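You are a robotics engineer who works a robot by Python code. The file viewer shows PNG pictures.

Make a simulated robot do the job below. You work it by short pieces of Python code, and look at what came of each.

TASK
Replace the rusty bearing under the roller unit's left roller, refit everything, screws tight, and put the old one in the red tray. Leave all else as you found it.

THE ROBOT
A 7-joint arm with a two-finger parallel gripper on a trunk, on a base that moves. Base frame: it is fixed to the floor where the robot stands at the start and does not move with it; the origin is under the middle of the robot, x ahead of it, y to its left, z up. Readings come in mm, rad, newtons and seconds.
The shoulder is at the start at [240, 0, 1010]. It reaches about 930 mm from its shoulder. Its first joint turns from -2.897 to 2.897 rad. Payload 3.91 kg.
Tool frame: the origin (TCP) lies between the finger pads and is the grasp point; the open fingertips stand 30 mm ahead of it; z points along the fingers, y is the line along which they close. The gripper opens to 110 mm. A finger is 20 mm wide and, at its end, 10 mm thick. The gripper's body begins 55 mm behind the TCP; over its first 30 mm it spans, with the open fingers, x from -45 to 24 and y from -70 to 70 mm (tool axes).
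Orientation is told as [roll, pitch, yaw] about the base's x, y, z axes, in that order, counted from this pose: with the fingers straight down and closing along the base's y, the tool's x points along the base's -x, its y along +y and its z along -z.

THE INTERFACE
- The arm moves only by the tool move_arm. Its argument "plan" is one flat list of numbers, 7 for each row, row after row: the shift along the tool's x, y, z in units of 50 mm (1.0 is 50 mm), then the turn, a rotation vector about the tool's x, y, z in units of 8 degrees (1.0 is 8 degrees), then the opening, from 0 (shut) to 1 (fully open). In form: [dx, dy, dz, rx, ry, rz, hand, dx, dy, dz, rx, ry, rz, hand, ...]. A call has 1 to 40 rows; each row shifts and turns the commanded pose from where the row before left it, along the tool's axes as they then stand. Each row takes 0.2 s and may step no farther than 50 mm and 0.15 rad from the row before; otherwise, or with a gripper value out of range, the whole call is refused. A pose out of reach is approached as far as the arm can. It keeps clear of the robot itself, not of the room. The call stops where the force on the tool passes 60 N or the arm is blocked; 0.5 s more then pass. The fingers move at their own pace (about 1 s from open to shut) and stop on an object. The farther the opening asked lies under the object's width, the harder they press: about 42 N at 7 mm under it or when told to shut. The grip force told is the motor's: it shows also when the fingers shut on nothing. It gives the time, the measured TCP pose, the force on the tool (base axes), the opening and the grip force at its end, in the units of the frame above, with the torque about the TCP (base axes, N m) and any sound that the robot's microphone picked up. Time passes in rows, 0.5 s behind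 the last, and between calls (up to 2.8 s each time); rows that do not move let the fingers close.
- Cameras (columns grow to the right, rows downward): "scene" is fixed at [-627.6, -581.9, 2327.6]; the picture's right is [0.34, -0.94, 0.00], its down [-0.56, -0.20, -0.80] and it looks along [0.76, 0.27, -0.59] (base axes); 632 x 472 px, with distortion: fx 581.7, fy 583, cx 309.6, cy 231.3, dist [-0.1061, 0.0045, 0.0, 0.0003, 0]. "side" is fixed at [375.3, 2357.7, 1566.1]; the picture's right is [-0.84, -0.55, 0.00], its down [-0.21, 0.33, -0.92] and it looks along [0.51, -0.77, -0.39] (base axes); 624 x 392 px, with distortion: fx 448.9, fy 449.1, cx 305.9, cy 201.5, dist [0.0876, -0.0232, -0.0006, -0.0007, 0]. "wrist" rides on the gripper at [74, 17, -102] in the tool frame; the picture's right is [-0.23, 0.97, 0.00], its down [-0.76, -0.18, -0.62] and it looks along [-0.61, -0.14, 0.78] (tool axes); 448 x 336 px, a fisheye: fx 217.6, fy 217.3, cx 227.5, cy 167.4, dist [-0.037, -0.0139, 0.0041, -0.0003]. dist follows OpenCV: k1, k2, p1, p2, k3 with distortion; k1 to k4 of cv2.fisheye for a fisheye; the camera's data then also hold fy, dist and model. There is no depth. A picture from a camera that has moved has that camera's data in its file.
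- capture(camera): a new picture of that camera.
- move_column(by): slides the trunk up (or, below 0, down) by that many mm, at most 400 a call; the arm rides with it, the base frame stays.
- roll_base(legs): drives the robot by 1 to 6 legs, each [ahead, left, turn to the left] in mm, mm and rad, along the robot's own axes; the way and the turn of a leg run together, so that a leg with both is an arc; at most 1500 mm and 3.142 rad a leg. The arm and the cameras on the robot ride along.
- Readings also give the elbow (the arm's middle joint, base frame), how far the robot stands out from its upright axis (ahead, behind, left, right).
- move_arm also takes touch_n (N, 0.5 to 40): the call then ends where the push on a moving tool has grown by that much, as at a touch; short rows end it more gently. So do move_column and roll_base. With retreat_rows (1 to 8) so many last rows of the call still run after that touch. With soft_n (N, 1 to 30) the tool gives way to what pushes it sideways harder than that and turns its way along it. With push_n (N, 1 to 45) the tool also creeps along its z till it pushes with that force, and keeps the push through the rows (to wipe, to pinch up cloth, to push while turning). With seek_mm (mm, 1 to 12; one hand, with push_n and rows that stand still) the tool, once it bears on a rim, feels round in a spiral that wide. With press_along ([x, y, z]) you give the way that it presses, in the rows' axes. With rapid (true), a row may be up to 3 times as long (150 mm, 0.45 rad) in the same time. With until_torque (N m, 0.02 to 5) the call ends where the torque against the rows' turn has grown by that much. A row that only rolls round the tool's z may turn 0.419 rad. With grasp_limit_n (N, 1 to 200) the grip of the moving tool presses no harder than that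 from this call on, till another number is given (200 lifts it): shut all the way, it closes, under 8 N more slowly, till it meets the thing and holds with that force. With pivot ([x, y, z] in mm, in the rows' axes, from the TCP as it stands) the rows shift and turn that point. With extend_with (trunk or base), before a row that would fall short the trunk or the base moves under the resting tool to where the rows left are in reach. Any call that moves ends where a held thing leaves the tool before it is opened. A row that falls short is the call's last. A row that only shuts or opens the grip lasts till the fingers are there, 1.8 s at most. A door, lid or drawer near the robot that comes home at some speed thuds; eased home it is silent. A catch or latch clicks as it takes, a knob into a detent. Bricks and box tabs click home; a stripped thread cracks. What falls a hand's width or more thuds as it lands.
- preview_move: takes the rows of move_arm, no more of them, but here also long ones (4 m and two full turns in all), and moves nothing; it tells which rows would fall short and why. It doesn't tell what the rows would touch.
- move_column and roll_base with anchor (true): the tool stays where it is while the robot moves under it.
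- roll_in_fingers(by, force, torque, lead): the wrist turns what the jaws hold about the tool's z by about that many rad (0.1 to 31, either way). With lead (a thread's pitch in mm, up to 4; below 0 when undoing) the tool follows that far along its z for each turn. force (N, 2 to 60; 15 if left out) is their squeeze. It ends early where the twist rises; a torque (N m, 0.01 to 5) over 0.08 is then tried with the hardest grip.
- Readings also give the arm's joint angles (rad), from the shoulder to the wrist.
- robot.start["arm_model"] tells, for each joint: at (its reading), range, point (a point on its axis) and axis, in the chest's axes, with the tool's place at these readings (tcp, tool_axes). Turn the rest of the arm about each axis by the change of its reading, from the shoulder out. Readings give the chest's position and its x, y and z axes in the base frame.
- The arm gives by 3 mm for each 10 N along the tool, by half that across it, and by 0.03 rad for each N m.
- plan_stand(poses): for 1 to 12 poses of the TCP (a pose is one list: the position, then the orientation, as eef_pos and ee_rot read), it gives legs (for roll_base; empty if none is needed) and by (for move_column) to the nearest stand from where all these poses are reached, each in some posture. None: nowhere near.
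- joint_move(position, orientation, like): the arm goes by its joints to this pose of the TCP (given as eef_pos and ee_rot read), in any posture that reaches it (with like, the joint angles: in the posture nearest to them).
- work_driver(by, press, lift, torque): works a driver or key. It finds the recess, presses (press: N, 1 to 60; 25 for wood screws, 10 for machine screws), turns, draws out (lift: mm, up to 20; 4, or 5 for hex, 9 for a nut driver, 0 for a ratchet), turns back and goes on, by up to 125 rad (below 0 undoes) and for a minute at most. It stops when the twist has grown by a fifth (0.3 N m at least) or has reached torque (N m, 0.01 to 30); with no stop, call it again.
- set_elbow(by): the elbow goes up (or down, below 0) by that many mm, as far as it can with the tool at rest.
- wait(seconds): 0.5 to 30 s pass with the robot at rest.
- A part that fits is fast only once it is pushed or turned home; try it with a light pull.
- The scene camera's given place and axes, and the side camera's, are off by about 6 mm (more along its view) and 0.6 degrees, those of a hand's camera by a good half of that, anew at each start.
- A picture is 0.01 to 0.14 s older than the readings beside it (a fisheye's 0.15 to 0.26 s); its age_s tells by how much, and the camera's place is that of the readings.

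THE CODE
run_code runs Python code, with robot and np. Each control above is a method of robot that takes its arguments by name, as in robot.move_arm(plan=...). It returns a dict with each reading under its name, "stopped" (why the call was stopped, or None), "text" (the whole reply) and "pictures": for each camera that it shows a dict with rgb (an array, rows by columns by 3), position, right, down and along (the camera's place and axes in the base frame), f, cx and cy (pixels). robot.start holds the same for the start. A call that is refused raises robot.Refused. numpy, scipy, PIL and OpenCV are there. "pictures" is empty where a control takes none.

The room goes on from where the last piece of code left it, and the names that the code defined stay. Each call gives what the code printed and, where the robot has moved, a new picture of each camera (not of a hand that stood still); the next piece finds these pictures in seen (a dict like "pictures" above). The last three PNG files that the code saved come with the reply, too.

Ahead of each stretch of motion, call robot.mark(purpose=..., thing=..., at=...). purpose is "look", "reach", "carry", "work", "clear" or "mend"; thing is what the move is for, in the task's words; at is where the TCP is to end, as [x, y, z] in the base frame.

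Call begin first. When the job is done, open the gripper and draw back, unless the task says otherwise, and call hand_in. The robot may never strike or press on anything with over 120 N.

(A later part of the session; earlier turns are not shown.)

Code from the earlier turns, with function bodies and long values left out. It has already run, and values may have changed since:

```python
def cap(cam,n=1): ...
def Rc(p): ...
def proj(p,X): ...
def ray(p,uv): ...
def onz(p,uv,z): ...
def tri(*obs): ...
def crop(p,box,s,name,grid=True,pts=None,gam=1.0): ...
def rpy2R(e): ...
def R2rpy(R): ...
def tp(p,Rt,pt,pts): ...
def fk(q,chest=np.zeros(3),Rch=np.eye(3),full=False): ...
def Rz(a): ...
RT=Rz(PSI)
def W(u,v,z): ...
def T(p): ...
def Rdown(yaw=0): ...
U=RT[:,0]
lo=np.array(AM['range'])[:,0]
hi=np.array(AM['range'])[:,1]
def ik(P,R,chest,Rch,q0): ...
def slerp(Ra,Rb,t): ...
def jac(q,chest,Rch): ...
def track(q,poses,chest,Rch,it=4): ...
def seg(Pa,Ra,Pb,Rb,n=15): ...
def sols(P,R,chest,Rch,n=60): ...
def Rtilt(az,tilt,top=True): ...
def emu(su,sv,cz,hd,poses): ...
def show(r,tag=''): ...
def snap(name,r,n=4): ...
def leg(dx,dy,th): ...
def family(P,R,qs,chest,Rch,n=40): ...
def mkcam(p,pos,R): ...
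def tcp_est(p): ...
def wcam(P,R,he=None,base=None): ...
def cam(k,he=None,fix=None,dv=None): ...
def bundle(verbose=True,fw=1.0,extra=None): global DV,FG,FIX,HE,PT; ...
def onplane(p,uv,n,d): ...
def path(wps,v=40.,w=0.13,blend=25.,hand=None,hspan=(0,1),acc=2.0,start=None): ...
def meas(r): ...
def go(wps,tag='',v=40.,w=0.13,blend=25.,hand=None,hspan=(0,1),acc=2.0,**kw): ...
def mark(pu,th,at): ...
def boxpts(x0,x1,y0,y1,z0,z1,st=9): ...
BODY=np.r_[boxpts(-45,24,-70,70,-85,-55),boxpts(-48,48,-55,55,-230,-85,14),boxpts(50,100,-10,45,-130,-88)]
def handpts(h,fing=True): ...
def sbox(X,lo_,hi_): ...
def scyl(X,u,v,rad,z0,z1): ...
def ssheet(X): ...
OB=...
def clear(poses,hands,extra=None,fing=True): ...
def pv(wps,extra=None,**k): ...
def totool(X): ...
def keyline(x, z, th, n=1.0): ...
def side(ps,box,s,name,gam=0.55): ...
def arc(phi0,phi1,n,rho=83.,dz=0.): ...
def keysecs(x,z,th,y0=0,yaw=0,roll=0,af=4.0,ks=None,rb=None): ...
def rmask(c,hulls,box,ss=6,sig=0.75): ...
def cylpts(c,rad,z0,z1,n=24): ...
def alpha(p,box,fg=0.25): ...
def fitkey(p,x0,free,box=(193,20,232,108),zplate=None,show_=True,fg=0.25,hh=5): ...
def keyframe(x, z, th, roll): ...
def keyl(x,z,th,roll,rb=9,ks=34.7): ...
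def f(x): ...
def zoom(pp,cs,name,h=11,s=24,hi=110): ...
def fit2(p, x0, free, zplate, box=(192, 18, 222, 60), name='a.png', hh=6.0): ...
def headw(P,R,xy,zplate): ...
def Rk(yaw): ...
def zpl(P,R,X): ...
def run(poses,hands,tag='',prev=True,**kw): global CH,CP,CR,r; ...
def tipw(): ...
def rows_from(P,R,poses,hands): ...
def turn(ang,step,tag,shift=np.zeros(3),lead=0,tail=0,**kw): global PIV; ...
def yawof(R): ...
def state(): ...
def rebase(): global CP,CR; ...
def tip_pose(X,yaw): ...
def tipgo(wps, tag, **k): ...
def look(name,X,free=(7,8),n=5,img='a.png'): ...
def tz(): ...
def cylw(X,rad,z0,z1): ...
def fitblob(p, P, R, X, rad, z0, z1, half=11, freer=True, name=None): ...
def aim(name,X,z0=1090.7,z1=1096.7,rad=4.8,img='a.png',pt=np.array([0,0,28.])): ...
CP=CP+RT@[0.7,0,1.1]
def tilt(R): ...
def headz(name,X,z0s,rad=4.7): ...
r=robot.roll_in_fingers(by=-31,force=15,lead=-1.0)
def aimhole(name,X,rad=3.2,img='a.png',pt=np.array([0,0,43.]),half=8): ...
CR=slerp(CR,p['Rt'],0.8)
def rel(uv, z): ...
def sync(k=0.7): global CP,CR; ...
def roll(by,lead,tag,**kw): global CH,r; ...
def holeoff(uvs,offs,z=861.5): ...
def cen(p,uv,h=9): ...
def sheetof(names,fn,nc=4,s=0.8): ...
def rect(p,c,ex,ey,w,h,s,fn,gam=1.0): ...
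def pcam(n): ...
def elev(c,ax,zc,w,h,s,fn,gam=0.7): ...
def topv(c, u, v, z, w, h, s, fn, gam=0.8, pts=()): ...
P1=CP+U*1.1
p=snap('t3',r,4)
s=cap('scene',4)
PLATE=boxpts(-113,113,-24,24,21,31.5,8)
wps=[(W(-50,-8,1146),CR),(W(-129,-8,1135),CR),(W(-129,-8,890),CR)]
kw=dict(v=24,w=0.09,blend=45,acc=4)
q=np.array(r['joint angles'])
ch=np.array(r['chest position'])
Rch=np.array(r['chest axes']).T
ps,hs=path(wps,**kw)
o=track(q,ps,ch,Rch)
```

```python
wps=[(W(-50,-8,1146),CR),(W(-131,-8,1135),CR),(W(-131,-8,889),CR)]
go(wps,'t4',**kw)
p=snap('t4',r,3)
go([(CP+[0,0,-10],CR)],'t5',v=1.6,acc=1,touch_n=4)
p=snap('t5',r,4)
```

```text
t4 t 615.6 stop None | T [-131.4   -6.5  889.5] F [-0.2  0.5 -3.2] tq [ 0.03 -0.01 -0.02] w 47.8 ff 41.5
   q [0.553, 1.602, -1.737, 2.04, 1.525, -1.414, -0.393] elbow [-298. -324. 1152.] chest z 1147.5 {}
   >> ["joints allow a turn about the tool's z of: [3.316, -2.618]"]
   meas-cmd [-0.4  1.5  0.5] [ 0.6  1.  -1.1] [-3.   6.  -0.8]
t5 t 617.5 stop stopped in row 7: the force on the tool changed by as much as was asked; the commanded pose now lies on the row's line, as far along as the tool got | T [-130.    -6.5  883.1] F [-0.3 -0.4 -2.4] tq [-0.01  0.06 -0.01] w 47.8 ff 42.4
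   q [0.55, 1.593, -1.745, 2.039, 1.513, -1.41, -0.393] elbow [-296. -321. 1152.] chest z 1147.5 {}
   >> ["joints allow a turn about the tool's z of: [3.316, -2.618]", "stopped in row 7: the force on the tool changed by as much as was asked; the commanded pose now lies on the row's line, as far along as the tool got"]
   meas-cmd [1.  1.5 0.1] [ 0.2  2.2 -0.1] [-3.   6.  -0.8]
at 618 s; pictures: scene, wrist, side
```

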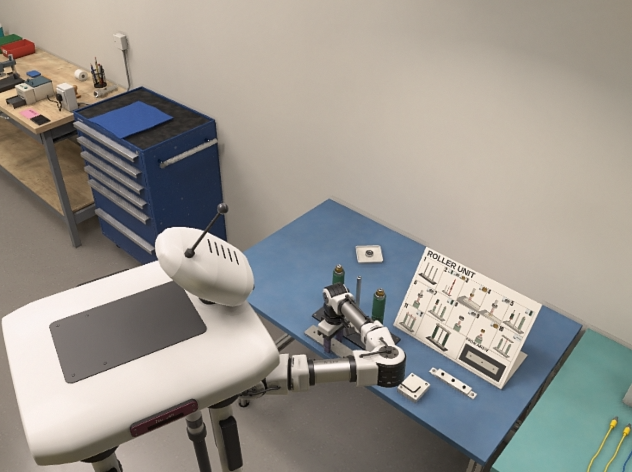

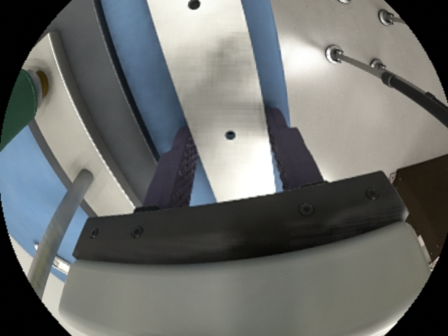

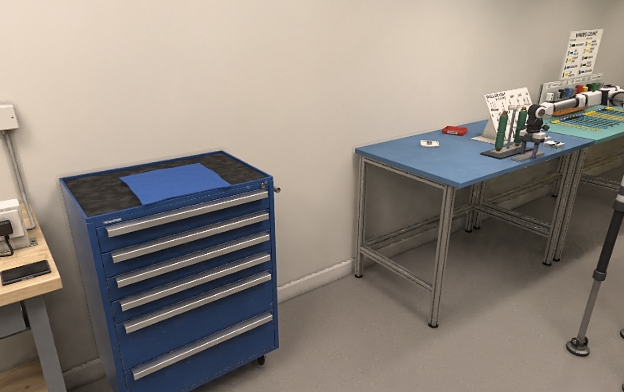

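```python
mark('clear','top plate',CP+[0,0,-0.8])
P1=CP+[0,0,-0.9]
run([(P1,CR)]*4,[0,40,52,60],'t6')
p=snap('t6',r,4);PLPARK=(CP.copy(),CR.copy(),meas(r),tcp_est(p))
TILT=0.98;RS=Rtilt(0,TILT);print((RT.T@RS).round(2))
CORN=np.array([-10,0,30.])
def gp(u,v,zc,R=None,back=1.0):
    # TCP so that the fingers' low corner is at height zc, 'back' mm past the axis (u,v)
    R=RS if R is None else R;h=R[:,2]*[1,1,0];h/=np.linalg.norm(h)
    return W(u,v,zc)+back*h-R@CORN
SH=np.array([-13.2,76.7])
q=np.array(r['joint angles']);ch=np.array(r['chest position']);Rch=np.array(r['chest axes']).T
wps=[(CP+[0,0,45],CR),(W(-140,30,1060),slerp(CR,RS,0.45)),(gp(SH[0]-45,SH[1],1100),RS)]
kw=dict(v=36,w=0.12,blend=45,acc=3,hand=40,hspan=(0.3,0.9))
print(pv(wps,**kw))
ps,hs=path(wps,**kw);o=track(q,ps,ch,Rch);print(o[-1][0].round(2),T(o[-1][2]).round(),max(x[1] for x in o))
q1=o[-1][0];st=(ps[-1][0],RS,40)
for nm,tg in [('top',gp(*SH,1071)),('hi',gp(*SH,1140)),('low',gp(*SH,883)),('A',gp(-120,175,851)),('C',gp(-120,305,851)),('R',gp(-20,290,890))]:
    ps2,_=path([(tg,RS)],v=25,start=st);o2=track(q1,ps2,ch,Rch);print(nm,o2[-1][0].round(2),T(o2[-1][2]).round(),round(max(x[1] for x in o2),2))
print(lo,hi)
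```

```text
t6 t 619.2 stop None | T [-130.7   -7.3  880.3] F [ 0.2  0.1 -0.1] tq [-0.02 -0.03  0.01] w 60.0 ff 0.1
   q [0.552, 1.592, -1.749, 2.035, 1.511, -1.408, -0.394] elbow [-296. -323. 1146.] chest z 1147.5 {}
   meanF [-0.14 -0.09  0.17]
   >> ["joints allow a turn about the tool's z of: [3.316, -2.618]"]
   meas-cmd [ 0.3  0.7 -1.8] [ 1.2  0.3 -0.9] [-3.   7.  -0.8]
[[ 0.56  0.    0.83]
 [ 0.   -1.   -0.  ]
 [ 0.83  0.   -0.56]]
('every row is in reach', 19, {'table': (8.0, 0), 'unit': (19.4, 18)})
[ 0.45  1.82 -1.39  2.31  0.89 -1.55 -1.55] [-283. -283. 1241.] 0.010886390884394935
top [ 0.41  1.72 -1.47  2.2   0.78 -1.49 -1.62] [-270. -279. 1205.] 0.01
hi [ 0.41  1.79 -1.31  2.14  0.92 -1.53 -1.71] [-274. -275. 1234.] 0.01
low [ 0.38  1.46 -1.87  2.15  0.32 -1.4  -1.46] [-263. -272. 1098.] 0.01
A [ 0.01  1.51 -2.02  2.22  0.36 -1.71 -1.09] [-208. -150. 1112.] 0.01
C [-0.38  1.54 -1.97  1.9   0.54 -1.69 -1.03] [-202.  -14. 1124.] 0.01
R [-0.24  1.51 -1.82  1.75  0.49 -1.55 -1.3 ] [-198.  -61. 1116.] 0.01
[-2.86 -1.15 -2.57  0.03 -2.86 -2.01 -3.  ] [2.86 2.16 2.57 2.57 2.86 2.01 3.  ]
at 619 s; pictures: scene, wrist, side
```

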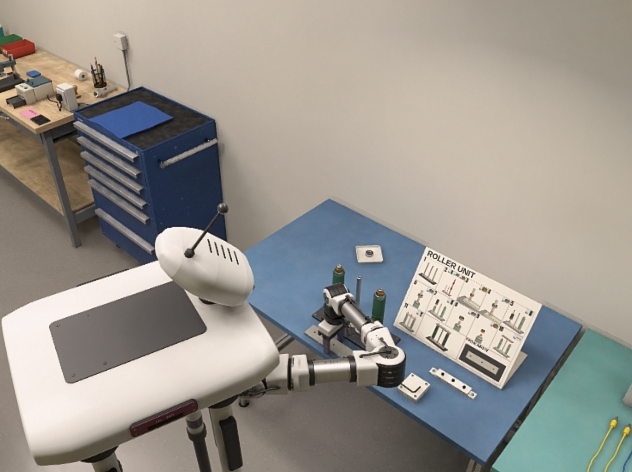

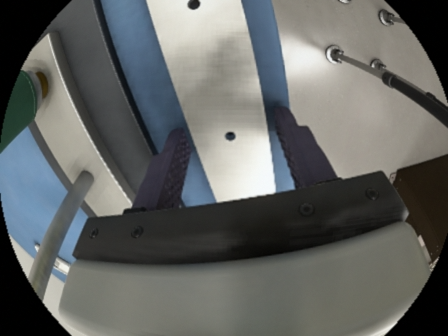

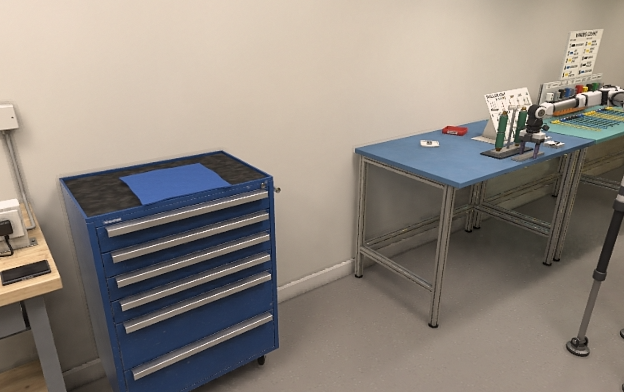

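```python
mark('reach','top spacer',gp(*SH,1071))
wps=[(CP+[0,0,45],CR),(W(-145,30,1050),slerp(CR,RS,0.45)),(gp(SH[0]-48,SH[1],1078),RS)]
print(pv(wps,**kw))
go(wps,'u0',**kw)
p=snap('u0',r,5);crop(p,(150,20,310,160),7,'a.png',gam=0.8)
```

```text
('every row is in reach', 19, {'table': (8.0, 0), 'unit': (9.8, 18)})
u0 t 623.3 stop None | T [ -78.8   76.7 1103.1] F [1.2 0.3 0.1] tq [ 0.01 -0.05  0.  ] w 40.2 ff 0.1
   q [0.45, 1.883, -1.478, 2.327, 0.88, -1.482, -1.457] elbow [-288. -281. 1264.] chest z 1147.9 {}
   >> ["joints allow a turn about the tool's z of: [5.236, -1.571]"]
   meas-cmd [ 0.8 -0.   0.1] [0.6 0.4 0.8] [-3.9  6.  -1.4]
at 623 s; pictures: scene, wrist, side, a.png
```

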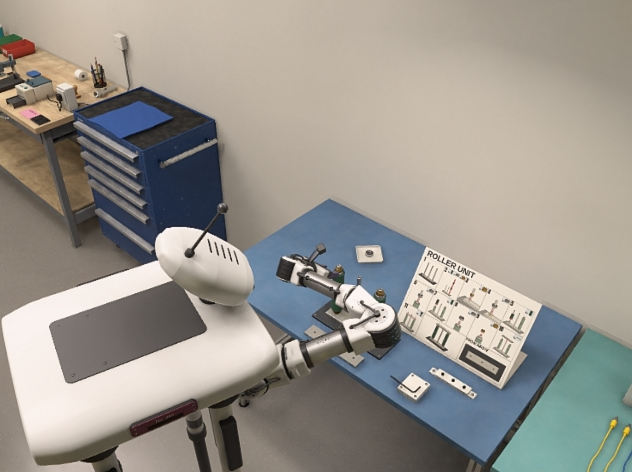

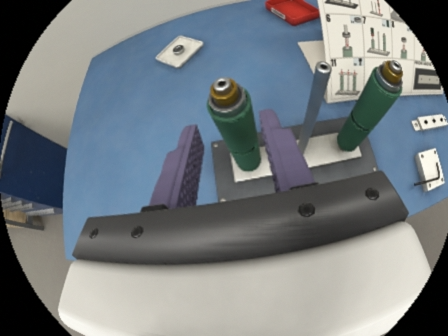

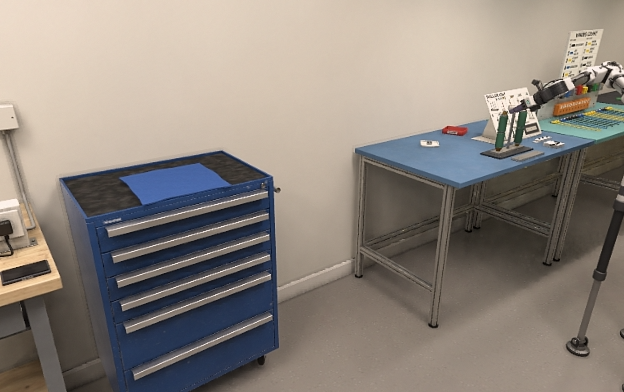

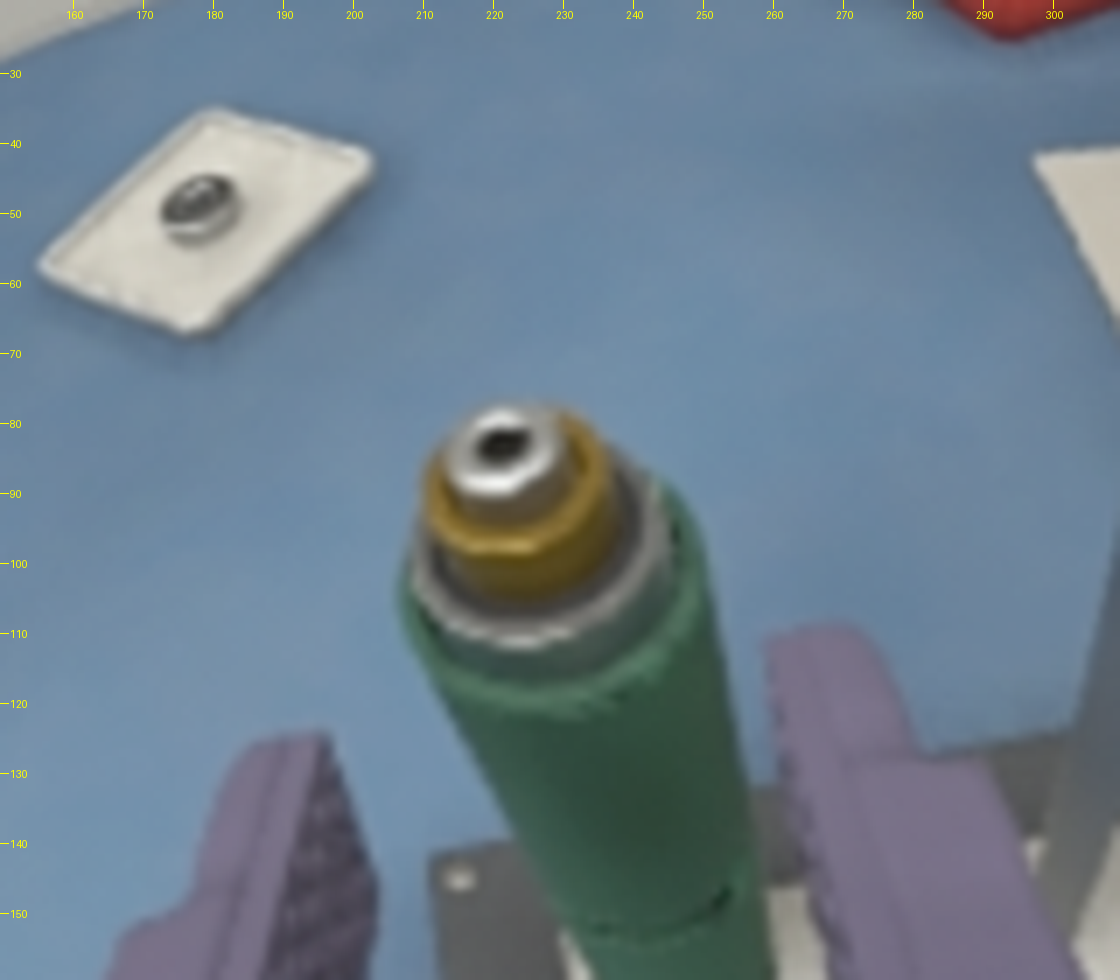

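```python
def circ(c,rad,z,n=36,a0=0,a1=2*np.pi):
    a=np.linspace(a0,a1,n,endpoint=False);return np.array([W(c[0]+rad*np.cos(t),c[1]+rad*np.sin(t),z) for t in a])
c=pcam('u0');print(T(c['position']))
for z in(1082,1084,1086,1088): print(z,T(onz(c,(221.3,83.0),z)).round(1),T(onz(c,(323.6,67.8),z)).round(1),T(onz(c,(396.3,66.3),z)).round(1))
crop(p,(305,50,345,90),14,'b.png');crop(p,(372,52,412,92),14,'c.png')
ax=T(onz(c,(221.3,83.0),1086))[:2]
pts=np.r_[circ(ax,6,1086),circ(ax,10,1079),circ(ax,10,1069,18,np.pi/2,3*np.pi/2),circ(ax,16,1069),circ(ax,16,1059,18,np.pi/2,3*np.pi/2),circ(ax,19,1059),circ(ax,19,979,18,np.pi/2,3*np.pi/2)]
crop(p,(195,68,270,160),13,'a.png',gam=0.7,pts=proj(c,pts))
```

```text
[-122.99   62.95 1217.57]
1082 [  -8.6   78.8 1082. ] [  -9.1   -8.4 1082. ] [  -8.5  -96.4 1082. ]
1084 [ -10.2   78.5 1084. ] [ -10.7   -7.3 1084. ] [ -10.1  -94.1 1084. ]
1086 [ -11.9   78.3 1086. ] [ -12.4   -6.3 1086. ] [ -11.8  -91.7 1086. ]
1088 [ -13.6   78.1 1088. ] [ -14.1   -5.2 1088. ] [ -13.5  -89.4 1088. ]
at 623 s; pictures: b.png, c.png, a.png
```

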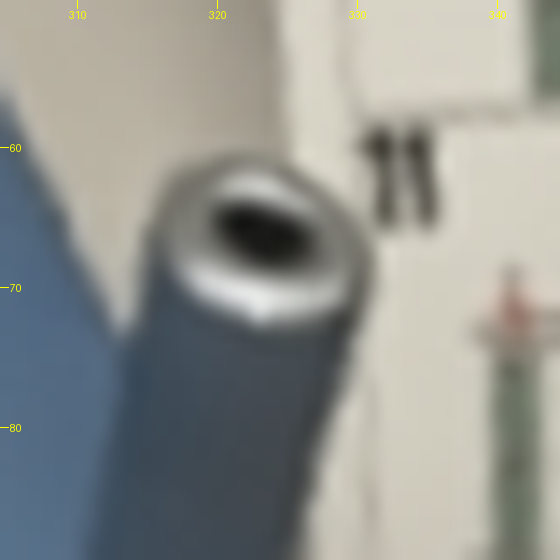

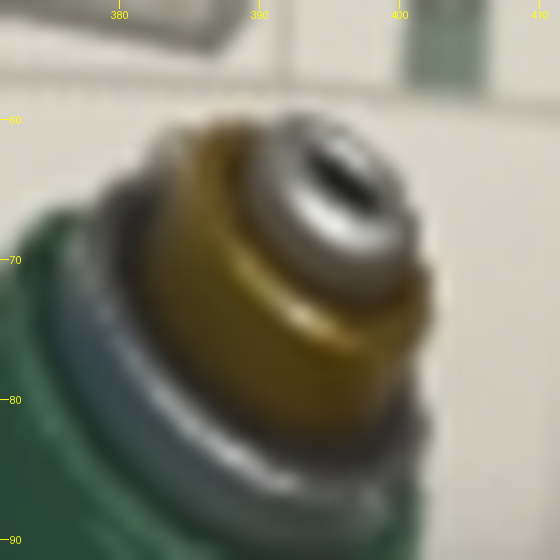

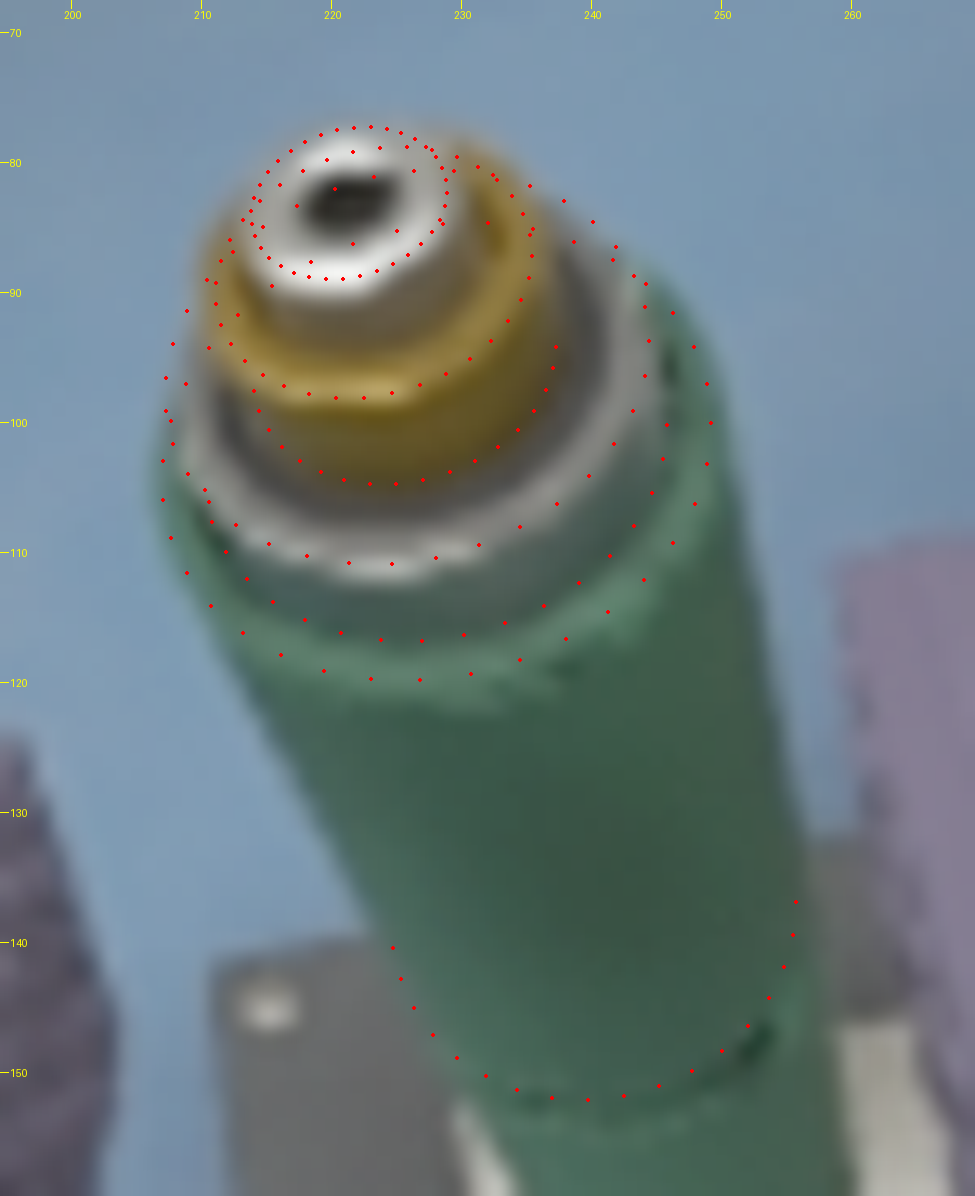

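```python
tg=gp(-12.3,78.0,1070.5)+(CP-tcp_est(p))*0.6
print(T(tg),T(tcp_est(p)),T(CP))
go([(CP*0.35+tg*0.65+[0,0,-1],RS),(tg,RS)],'u1',v=9,acc=2.5,blend=10,hand=35)
p=snap('u1',r,5);c=pcam('u1')
def over(c,ax,zt,parts,box,fn,s=12,gam=0.7):
    pts=[circ(ax,6,zt)]
    for rad,z,full in parts: pts.append(circ(ax,rad,z) if full else circ(ax,rad,z,18,np.pi/2,3*np.pi/2))
    crop(c,box,s,fn,gam=gam,pts=proj(c,np.vstack(pts)))
over(c,(-12.3,78),1086.3,[(10,1079.3,1),(10,1069.3,0),(16,1069.3,1),(20,1059.3,1)],(185,90,275,175),'a.png')
```

```text
[ -30.8    77.66 1095.13] [ -79.28   77.27 1103.65] [ -79.54   76.7  1103.02]
u1 t 625.7 stop None | T [ -30.9   77.7 1094.7] F [-0.2  0.2  0.4] tq [0.01 0.   0.01] w 35.3 ff 0.0
   q [0.419, 1.852, -1.534, 2.192, 0.833, -1.398, -1.525] elbow [-276. -275. 1249.] chest z 1147.9 {}
   >> ["joints allow a turn about the tool's z of: [6.283, -1.571]"]
   meas-cmd [-0.1  0.  -0.4] [ 0.1 -0.1  0. ] [ 0.6  4.  -0.8]
at 626 s; pictures: scene, wrist, side, a.png
```

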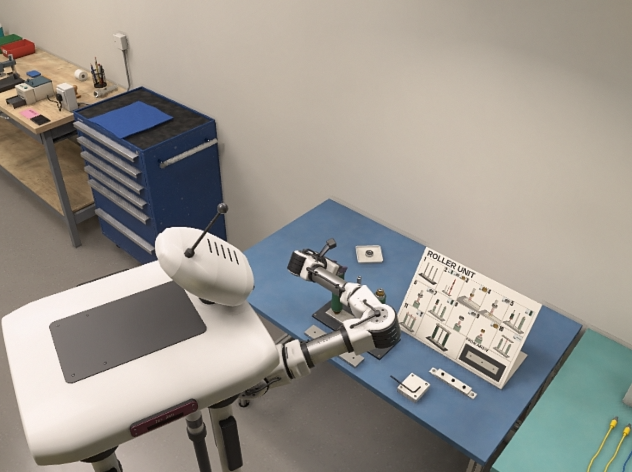

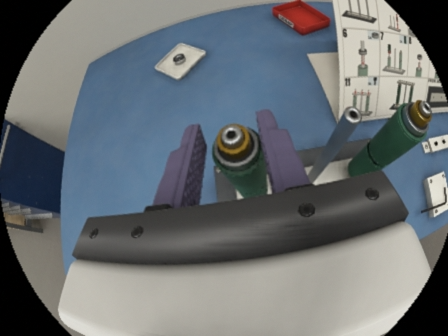

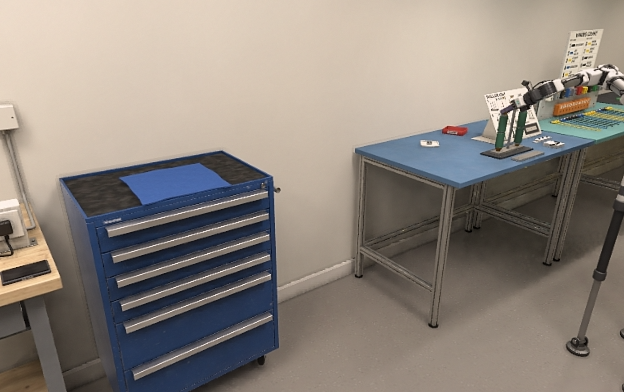

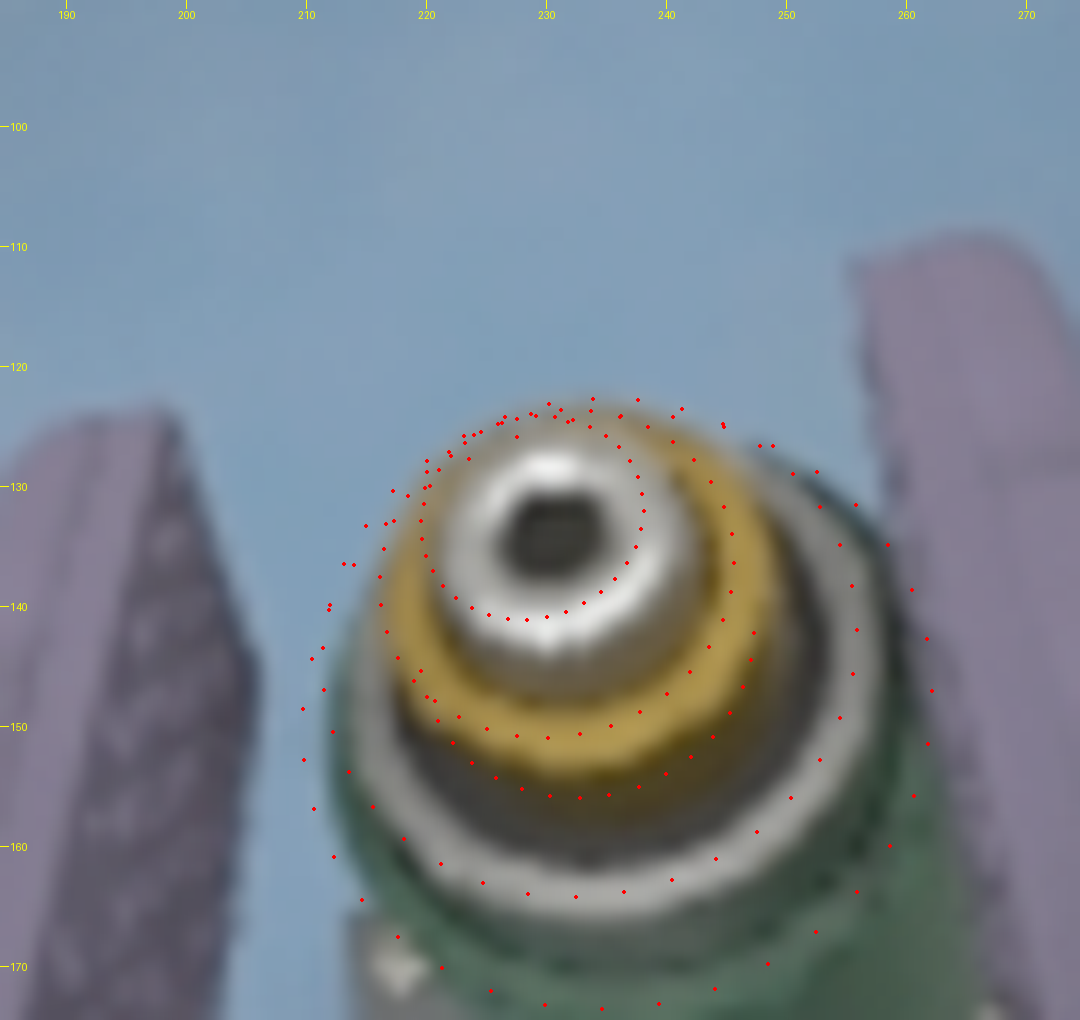

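```python
crop(p,(333,97,373,137),14,'b.png');crop(p,(405,88,445,128),14,'c.png')
X,e=tri((pcam('u0'),(221.3,83.0)),(c,(230.5,134.2)));print(T(X),e)
for z in (1085,1086,1087,1088): print(z,T(onz(c,(230.5,134.2),z)).round(1), ((onz(c,(230.5,134.2),z)-tcp_est(p))@RT).round(1))
print(T(tcp_est(p)),(RS@CORN)@RT)
# fingertip corners in the picture
Pm=tcp_est(p)
F=[Pm+p['Rt']@np.array([x,y,z]) for x in(-10,10) for y in(-17.65,17.65) for z in(30,31.5)]
crop(p,(185,95,275,175),12,'a.png',gam=0.6,pts=proj(c,F))
```

```text
[ -15.8    77.19 1090.51] [array([ 0.8, -0.1]), array([-0.9,  0.1])]
1085 [ -13.1   77.2 1085. ] [ 17.8  -0.6 -10.5]
1086 [ -13.6   77.1 1086. ] [17.3 -0.7 -9.5]
1087 [ -14.1   77.  1087. ] [16.8 -0.8 -8.5]
1088 [ -14.6   76.9 1088. ] [16.3 -0.9 -7.5]
[ -30.87   77.8  1095.53] [ 19.34  -0.   -25.02]
at 626 s; pictures: b.png, c.png, a.png
```

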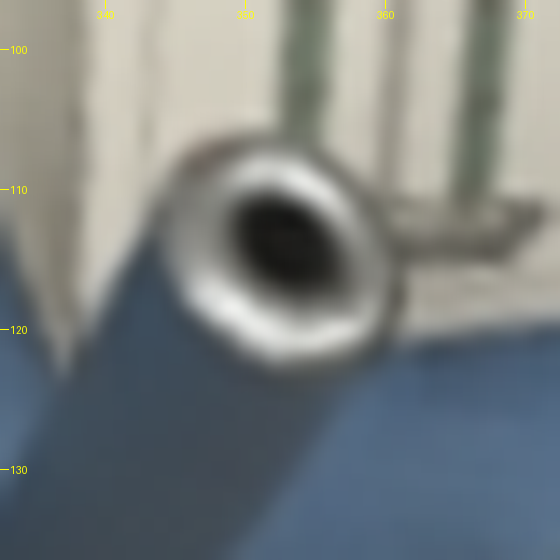

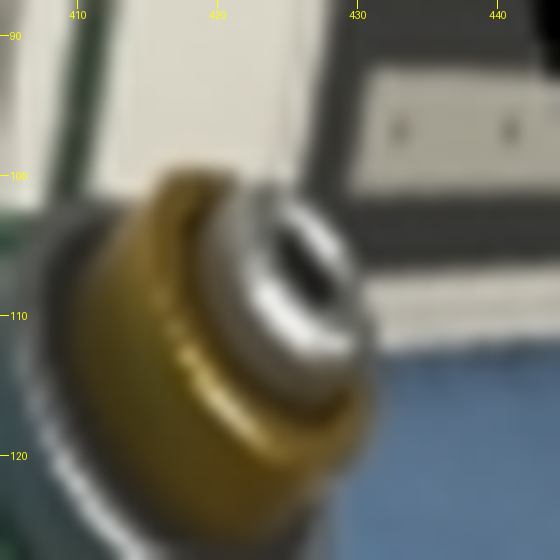

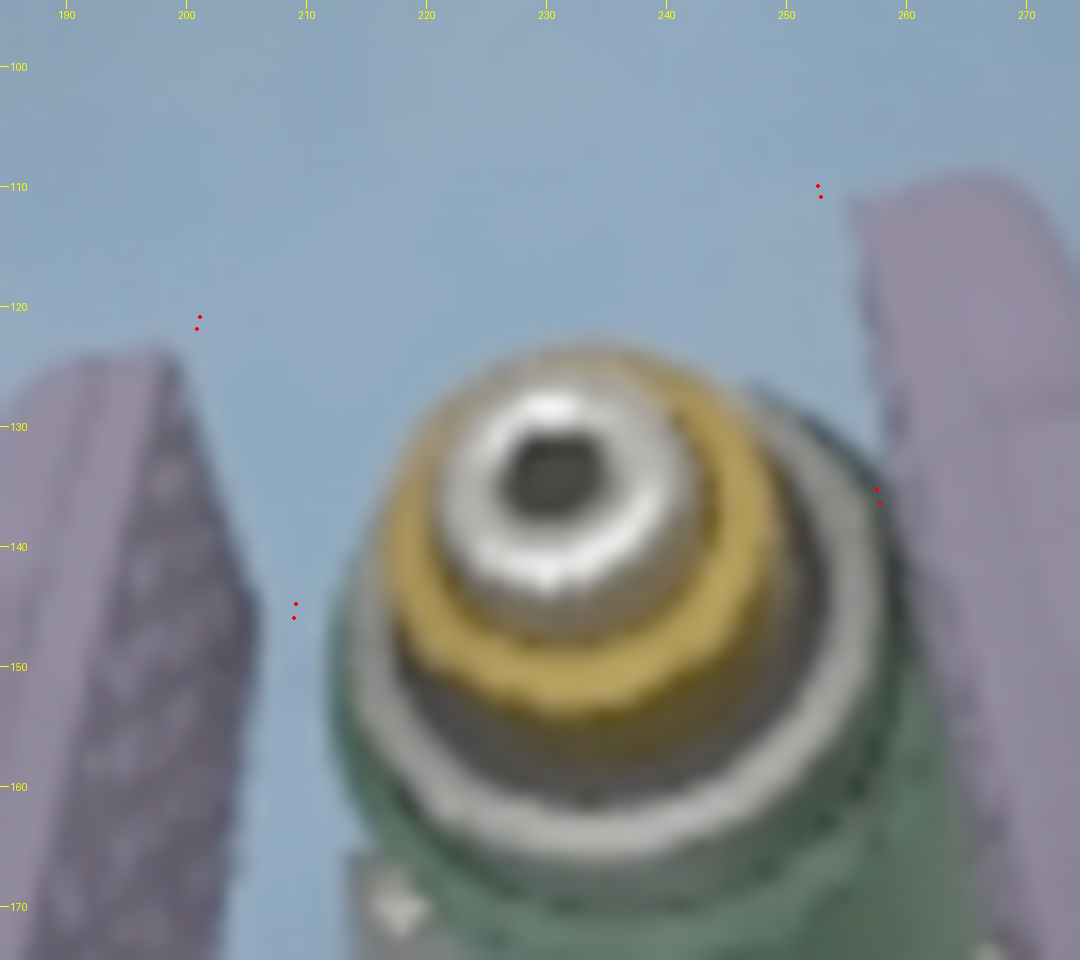

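```python
for nm,uvs in(('u0',[(221.3,83.0),(323.3,66.4),(396.0,64.2)]),('u1',[(230.5,134.2),(353.0,113.8),(426.6,106.6)])):
    cc=pcam(nm)
    for z in(1085,1086,1087,1088):
        X=np.array([T(onz(cc,uv,z)) for uv in uvs]);print(nm,z,X[:,:2].round(1).tolist(),np.diff(X[:,1]).round(1))
```

```text
u0 1085 [[-11.1, 78.4], [-10.0, -7.2], [-8.2, -94.6]] [-85.6 -87.4]
u0 1086 [[-11.9, 78.3], [-10.8, -6.6], [-9.0, -93.4]] [-85.  -86.8]
u0 1087 [[-12.8, 78.2], [-11.7, -6.1], [-9.9, -92.2]] [-84.3 -86.1]
u0 1088 [[-13.6, 78.1], [-12.5, -5.6], [-10.8, -91.0]] [-83.7 -85.4]
u1 1085 [[-13.1, 77.2], [-13.2, -8.7], [-13.5, -95.1]] [-85.9 -86.5]
u1 1086 [[-13.6, 77.1], [-13.7, -8.1], [-14.0, -93.8]] [-85.2 -85.8]
u1 1087 [[-14.1, 77.0], [-14.2, -7.5], [-14.5, -92.6]] [-84.5 -85.1]
u1 1088 [[-14.6, 76.9], [-14.7, -6.9], [-15.0, -91.3]] [-83.8 -84.4]
at 626 s; pictures: none, as the robot has not moved
```

```python
ZT=1086.6;SH=np.array([-13.5,77.0])
P1=CP+RT@np.array([-0.9,-0.7,0.2])
run([(P1,CR)]*6,[30,25,20,14,8,0],'u2')
p=snap('u2',r,5);c=pcam('u2');G={}
G['sp_pick']=(CP.copy(),tcp_est(p),meas(r))
crop(p,(185,95,275,175),12,'a.png',gam=0.7)
```

```text
u2 t 627.4 stop None | T [ -31.9   78.7 1096.2] F [ 0.1 -0.3  0. ] tq [-0.    0.01  0.  ] w 20.4 ff 41.7
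   q [0.419, 1.852, -1.534, 2.194, 0.833, -1.401, -1.525] elbow [-276. -275. 1249.] chest z 1147.9 {}
   meanF [ 0.04 -0.59 -0.13]
   >> ["joints allow a turn about the tool's z of: [6.283, -1.571]"]
   meas-cmd [-0.2  1.7  0.9] [ 0.3  0.3 -0.4] [ 0.6  4.  -0.8]
at 627 s; pictures: scene, wrist, side, a.png
```

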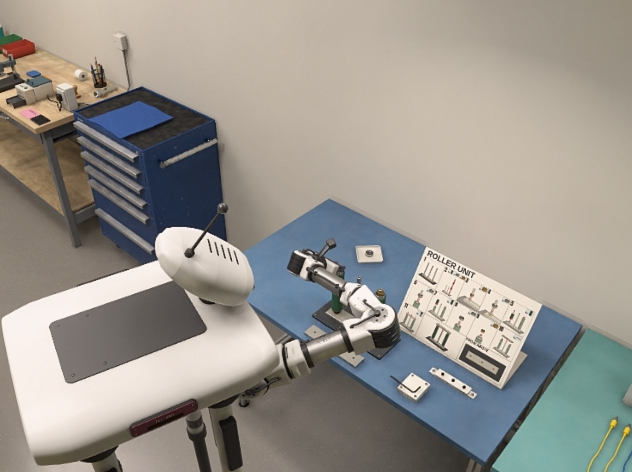

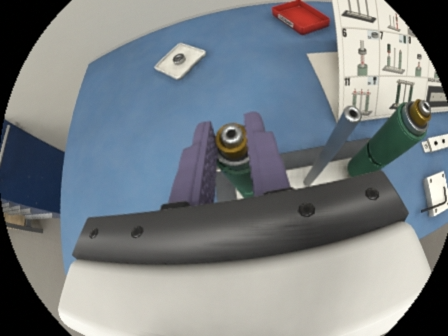

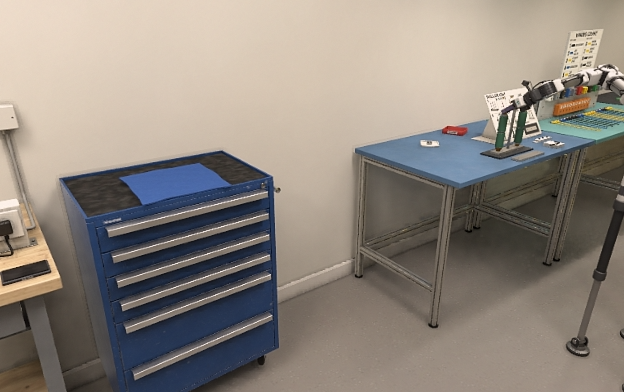

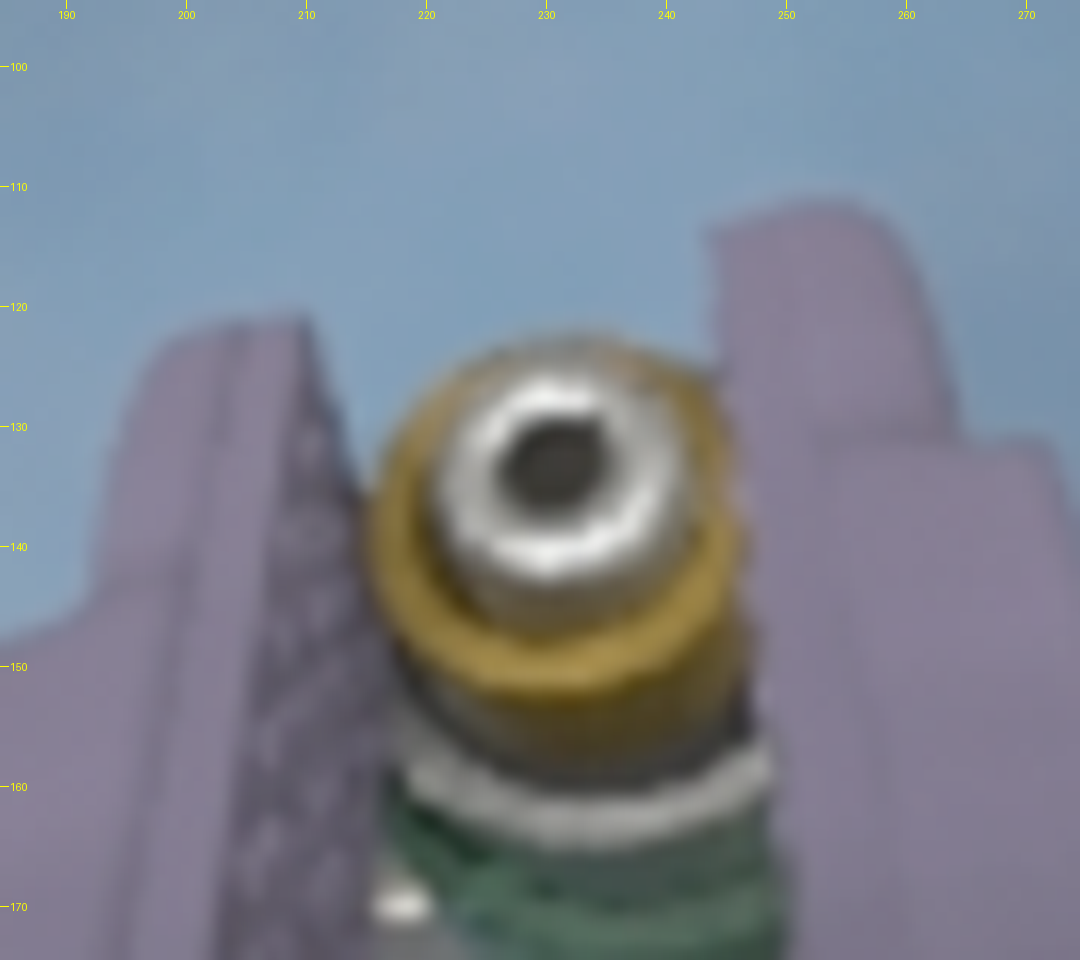

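```python
PK={'sp':(-120,185),'b1':(-120,250),'b2':(-120,315),'r1':(-20,225),'r2':(-20,305)}
mark('carry','top spacer',gp(*PK['sp'],851))
go([(CP+[0,0,22],CR)],'u3',v=4,acc=2,touch_n=8)
p=snap('u3',r,5);crop(p,(185,95,275,185),12,'a.png',gam=0.7)
```

```text
u3 t 629.3 stop None | T [ -30.2   78.6 1117.9] F [-0.5  0.4 -0.2] tq [ 0.01 -0.01  0.03] w 20.4 ff 41.5
   q [0.424, 1.874, -1.484, 2.175, 0.885, -1.405, -1.559] elbow [-281. -273. 1256.] chest z 1147.9 {}
   >> ["joints allow a turn about the tool's z of: [6.283, -1.571]"]
   meas-cmd [1.5 1.7 0.6] [ 1.8  1.3 -0.1] [ 0.   3.  -2.6]
at 629 s; pictures: scene, wrist, side, a.png
```

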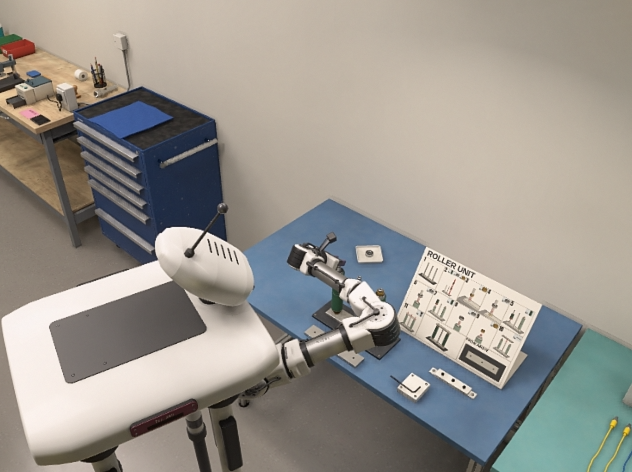

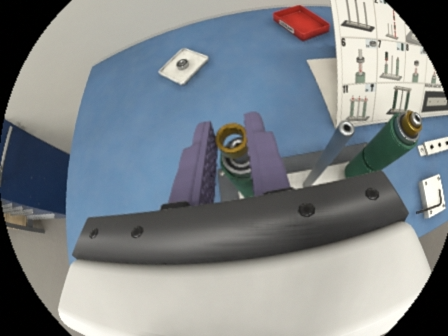

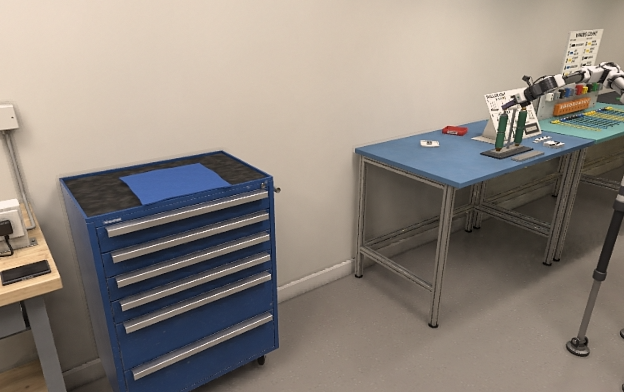

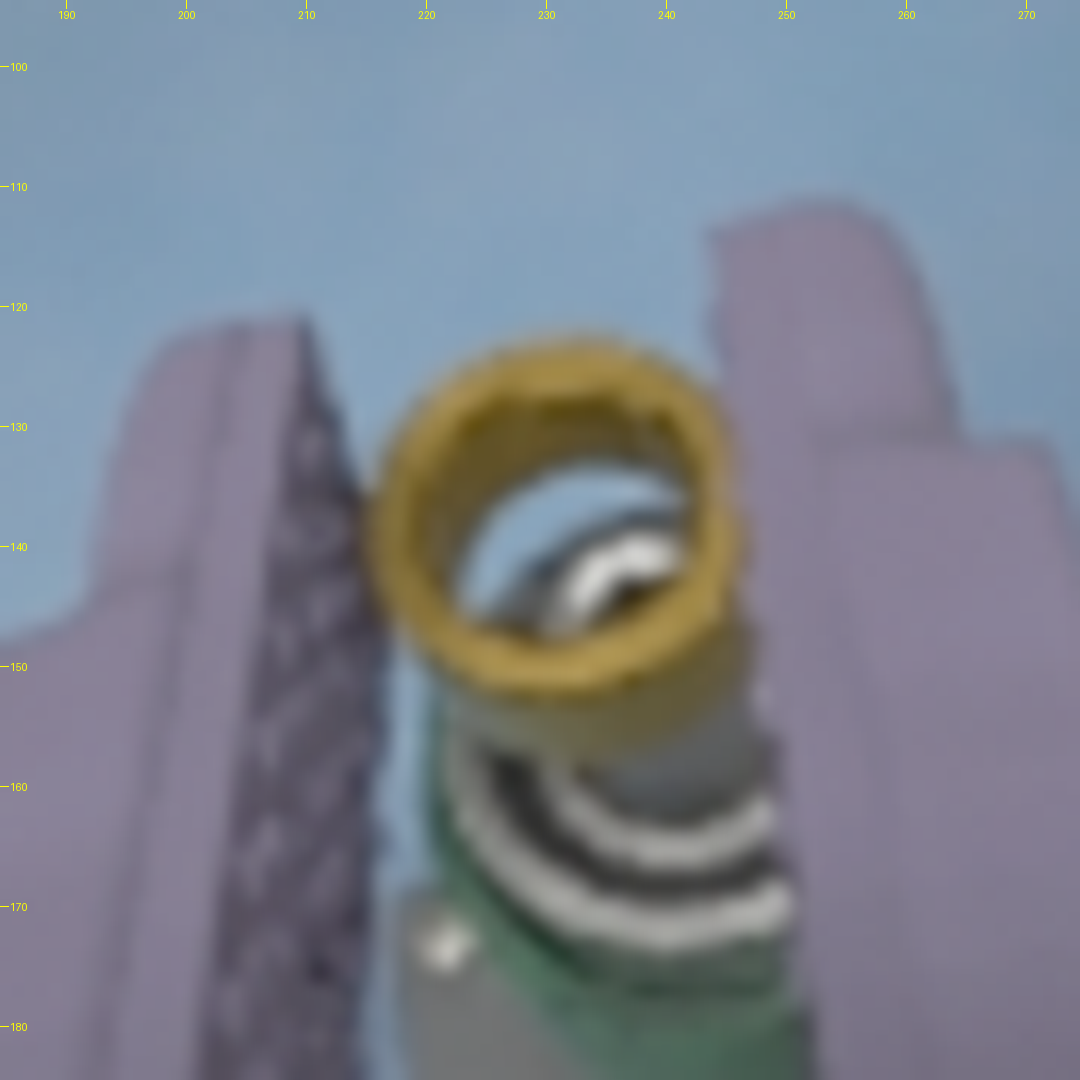

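```python
def sbox2(X,a,b):
    a=np.array(a,float);b=np.array(b,float);d=np.maximum(a-X,X-b);return np.linalg.norm(np.maximum(d,0),axis=1)+np.minimum(d.max(1),0)
def scyl(X,c,rad,z0,z1):
    d=np.stack([np.hypot(X[:,0]-c[0],X[:,1]-c[1])-rad,np.maximum(z0-X[:,2],X[:,2]-z1)],1);return np.linalg.norm(np.maximum(d,0),axis=1)+np.minimum(d.max(1),0)
OB0=dict(OB);OB.pop('unit')
OB['base']=lambda X:np.minimum(sbox2(X,(-73,-158,850),(47,142,860)),sbox2(X,(-38,-121,850),(12,105,870)))
OB['M']=lambda X:scyl(X,(-13.4,-7.8),7.5,860,1087)
OB['R']=lambda X:np.minimum(scyl(X,(-13.6,-93),20,880,1070),scyl(X,(-13.6,-93),10,860,1087))
LTOP=1070
OB['L']=lambda X:np.minimum(scyl(X,SH,20,880,LTOP) if LTOP>880 else 999,scyl(X,SH,7.5,860,1087))
OB['plate']=lambda X:sbox2(X,(-155,-121,850),(-107,106,860))
def ringpts(rad,z0,z1,back=1.5):
    # held upright cylinder; z0,z1 relative to the fingers' low corner
    X=cylpts(np.array([-back,0]),rad,z0,z1,12);return CORN+(X@RT.T)@RS
KC=dict(v=24,w=0.09,blend=40,acc=4)
tg=gp(*PK['sp'],857,back=1.5)
wps=[(CP+RT@np.array([-35,35,10]),RS),(gp(PK['sp'][0]+10,PK['sp'][1]-10,1040),RS),(tg,RS)]
print(pv(wps,ringpts(10,-1,9),**KC))
go(wps,'u4',**KC)
p=snap('u4',r,3)
go([(CP+[0,0,-10],CR)],'u5',v=1.5,acc=1,touch_n=2.5)
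p=snap('u5',r,4);crop(p,(185,95,275,185),12,'a.png',gam=0.7);print(T(CP+RS@CORN))
```

```text
('every row is in reach', 18, {'table': (6.0, 17), 'base': (49.5, 17), 'M': (69.5, 0), 'L': (4.9, 0), 'plate': (53.8, 17)})
u4 t 633.4 stop None | T [-137.5  185.3  879.8] F [-0.6  0.6  0.2] tq [-0.01  0.04 -0.04] w 20.4 ff 42.3
   q [-0.059, 1.59, -2.037, 2.199, 0.438, -1.679, -1.014] elbow [-201. -127. 1139.] chest z 1147.4 {}
   >> ["joints allow a turn about the tool's z of: [5.411, -2.443]"]
   meas-cmd [ 0.4  0.3 -2.2] [ 0.9  0.9 -2.2] [ 0.   3.  -1.6]
u5 t 634.9 stop stopped in row 5: the force on the tool changed by as much as was asked; the commanded pose now lies on the row's line, as far along as the tool got | T [-136.3  186.5  878.2] F [-0.   0.1 -0.1] tq [0.01 0.01 0.  ] w 20.4 ff 41.9
   q [-0.061, 1.587, -2.042, 2.196, 0.433, -1.677, -1.012] elbow [-201. -128. 1133.] chest z 1147.4 {}
   >> ["joints allow a turn about the tool's z of: [5.411, -2.443]", "stopped in row 5: the force on the tool changed by as much as was asked; the commanded pose now lies on the row's line, as far along as the tool got"]
   meas-cmd [1.5 1.5 0.3] [ 0.8  1.3 -0.3] [ 0.   3.  -1.6]
[-118.5   185.    852.86]
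at 635 s; pictures: scene, wrist, side, a.png
```

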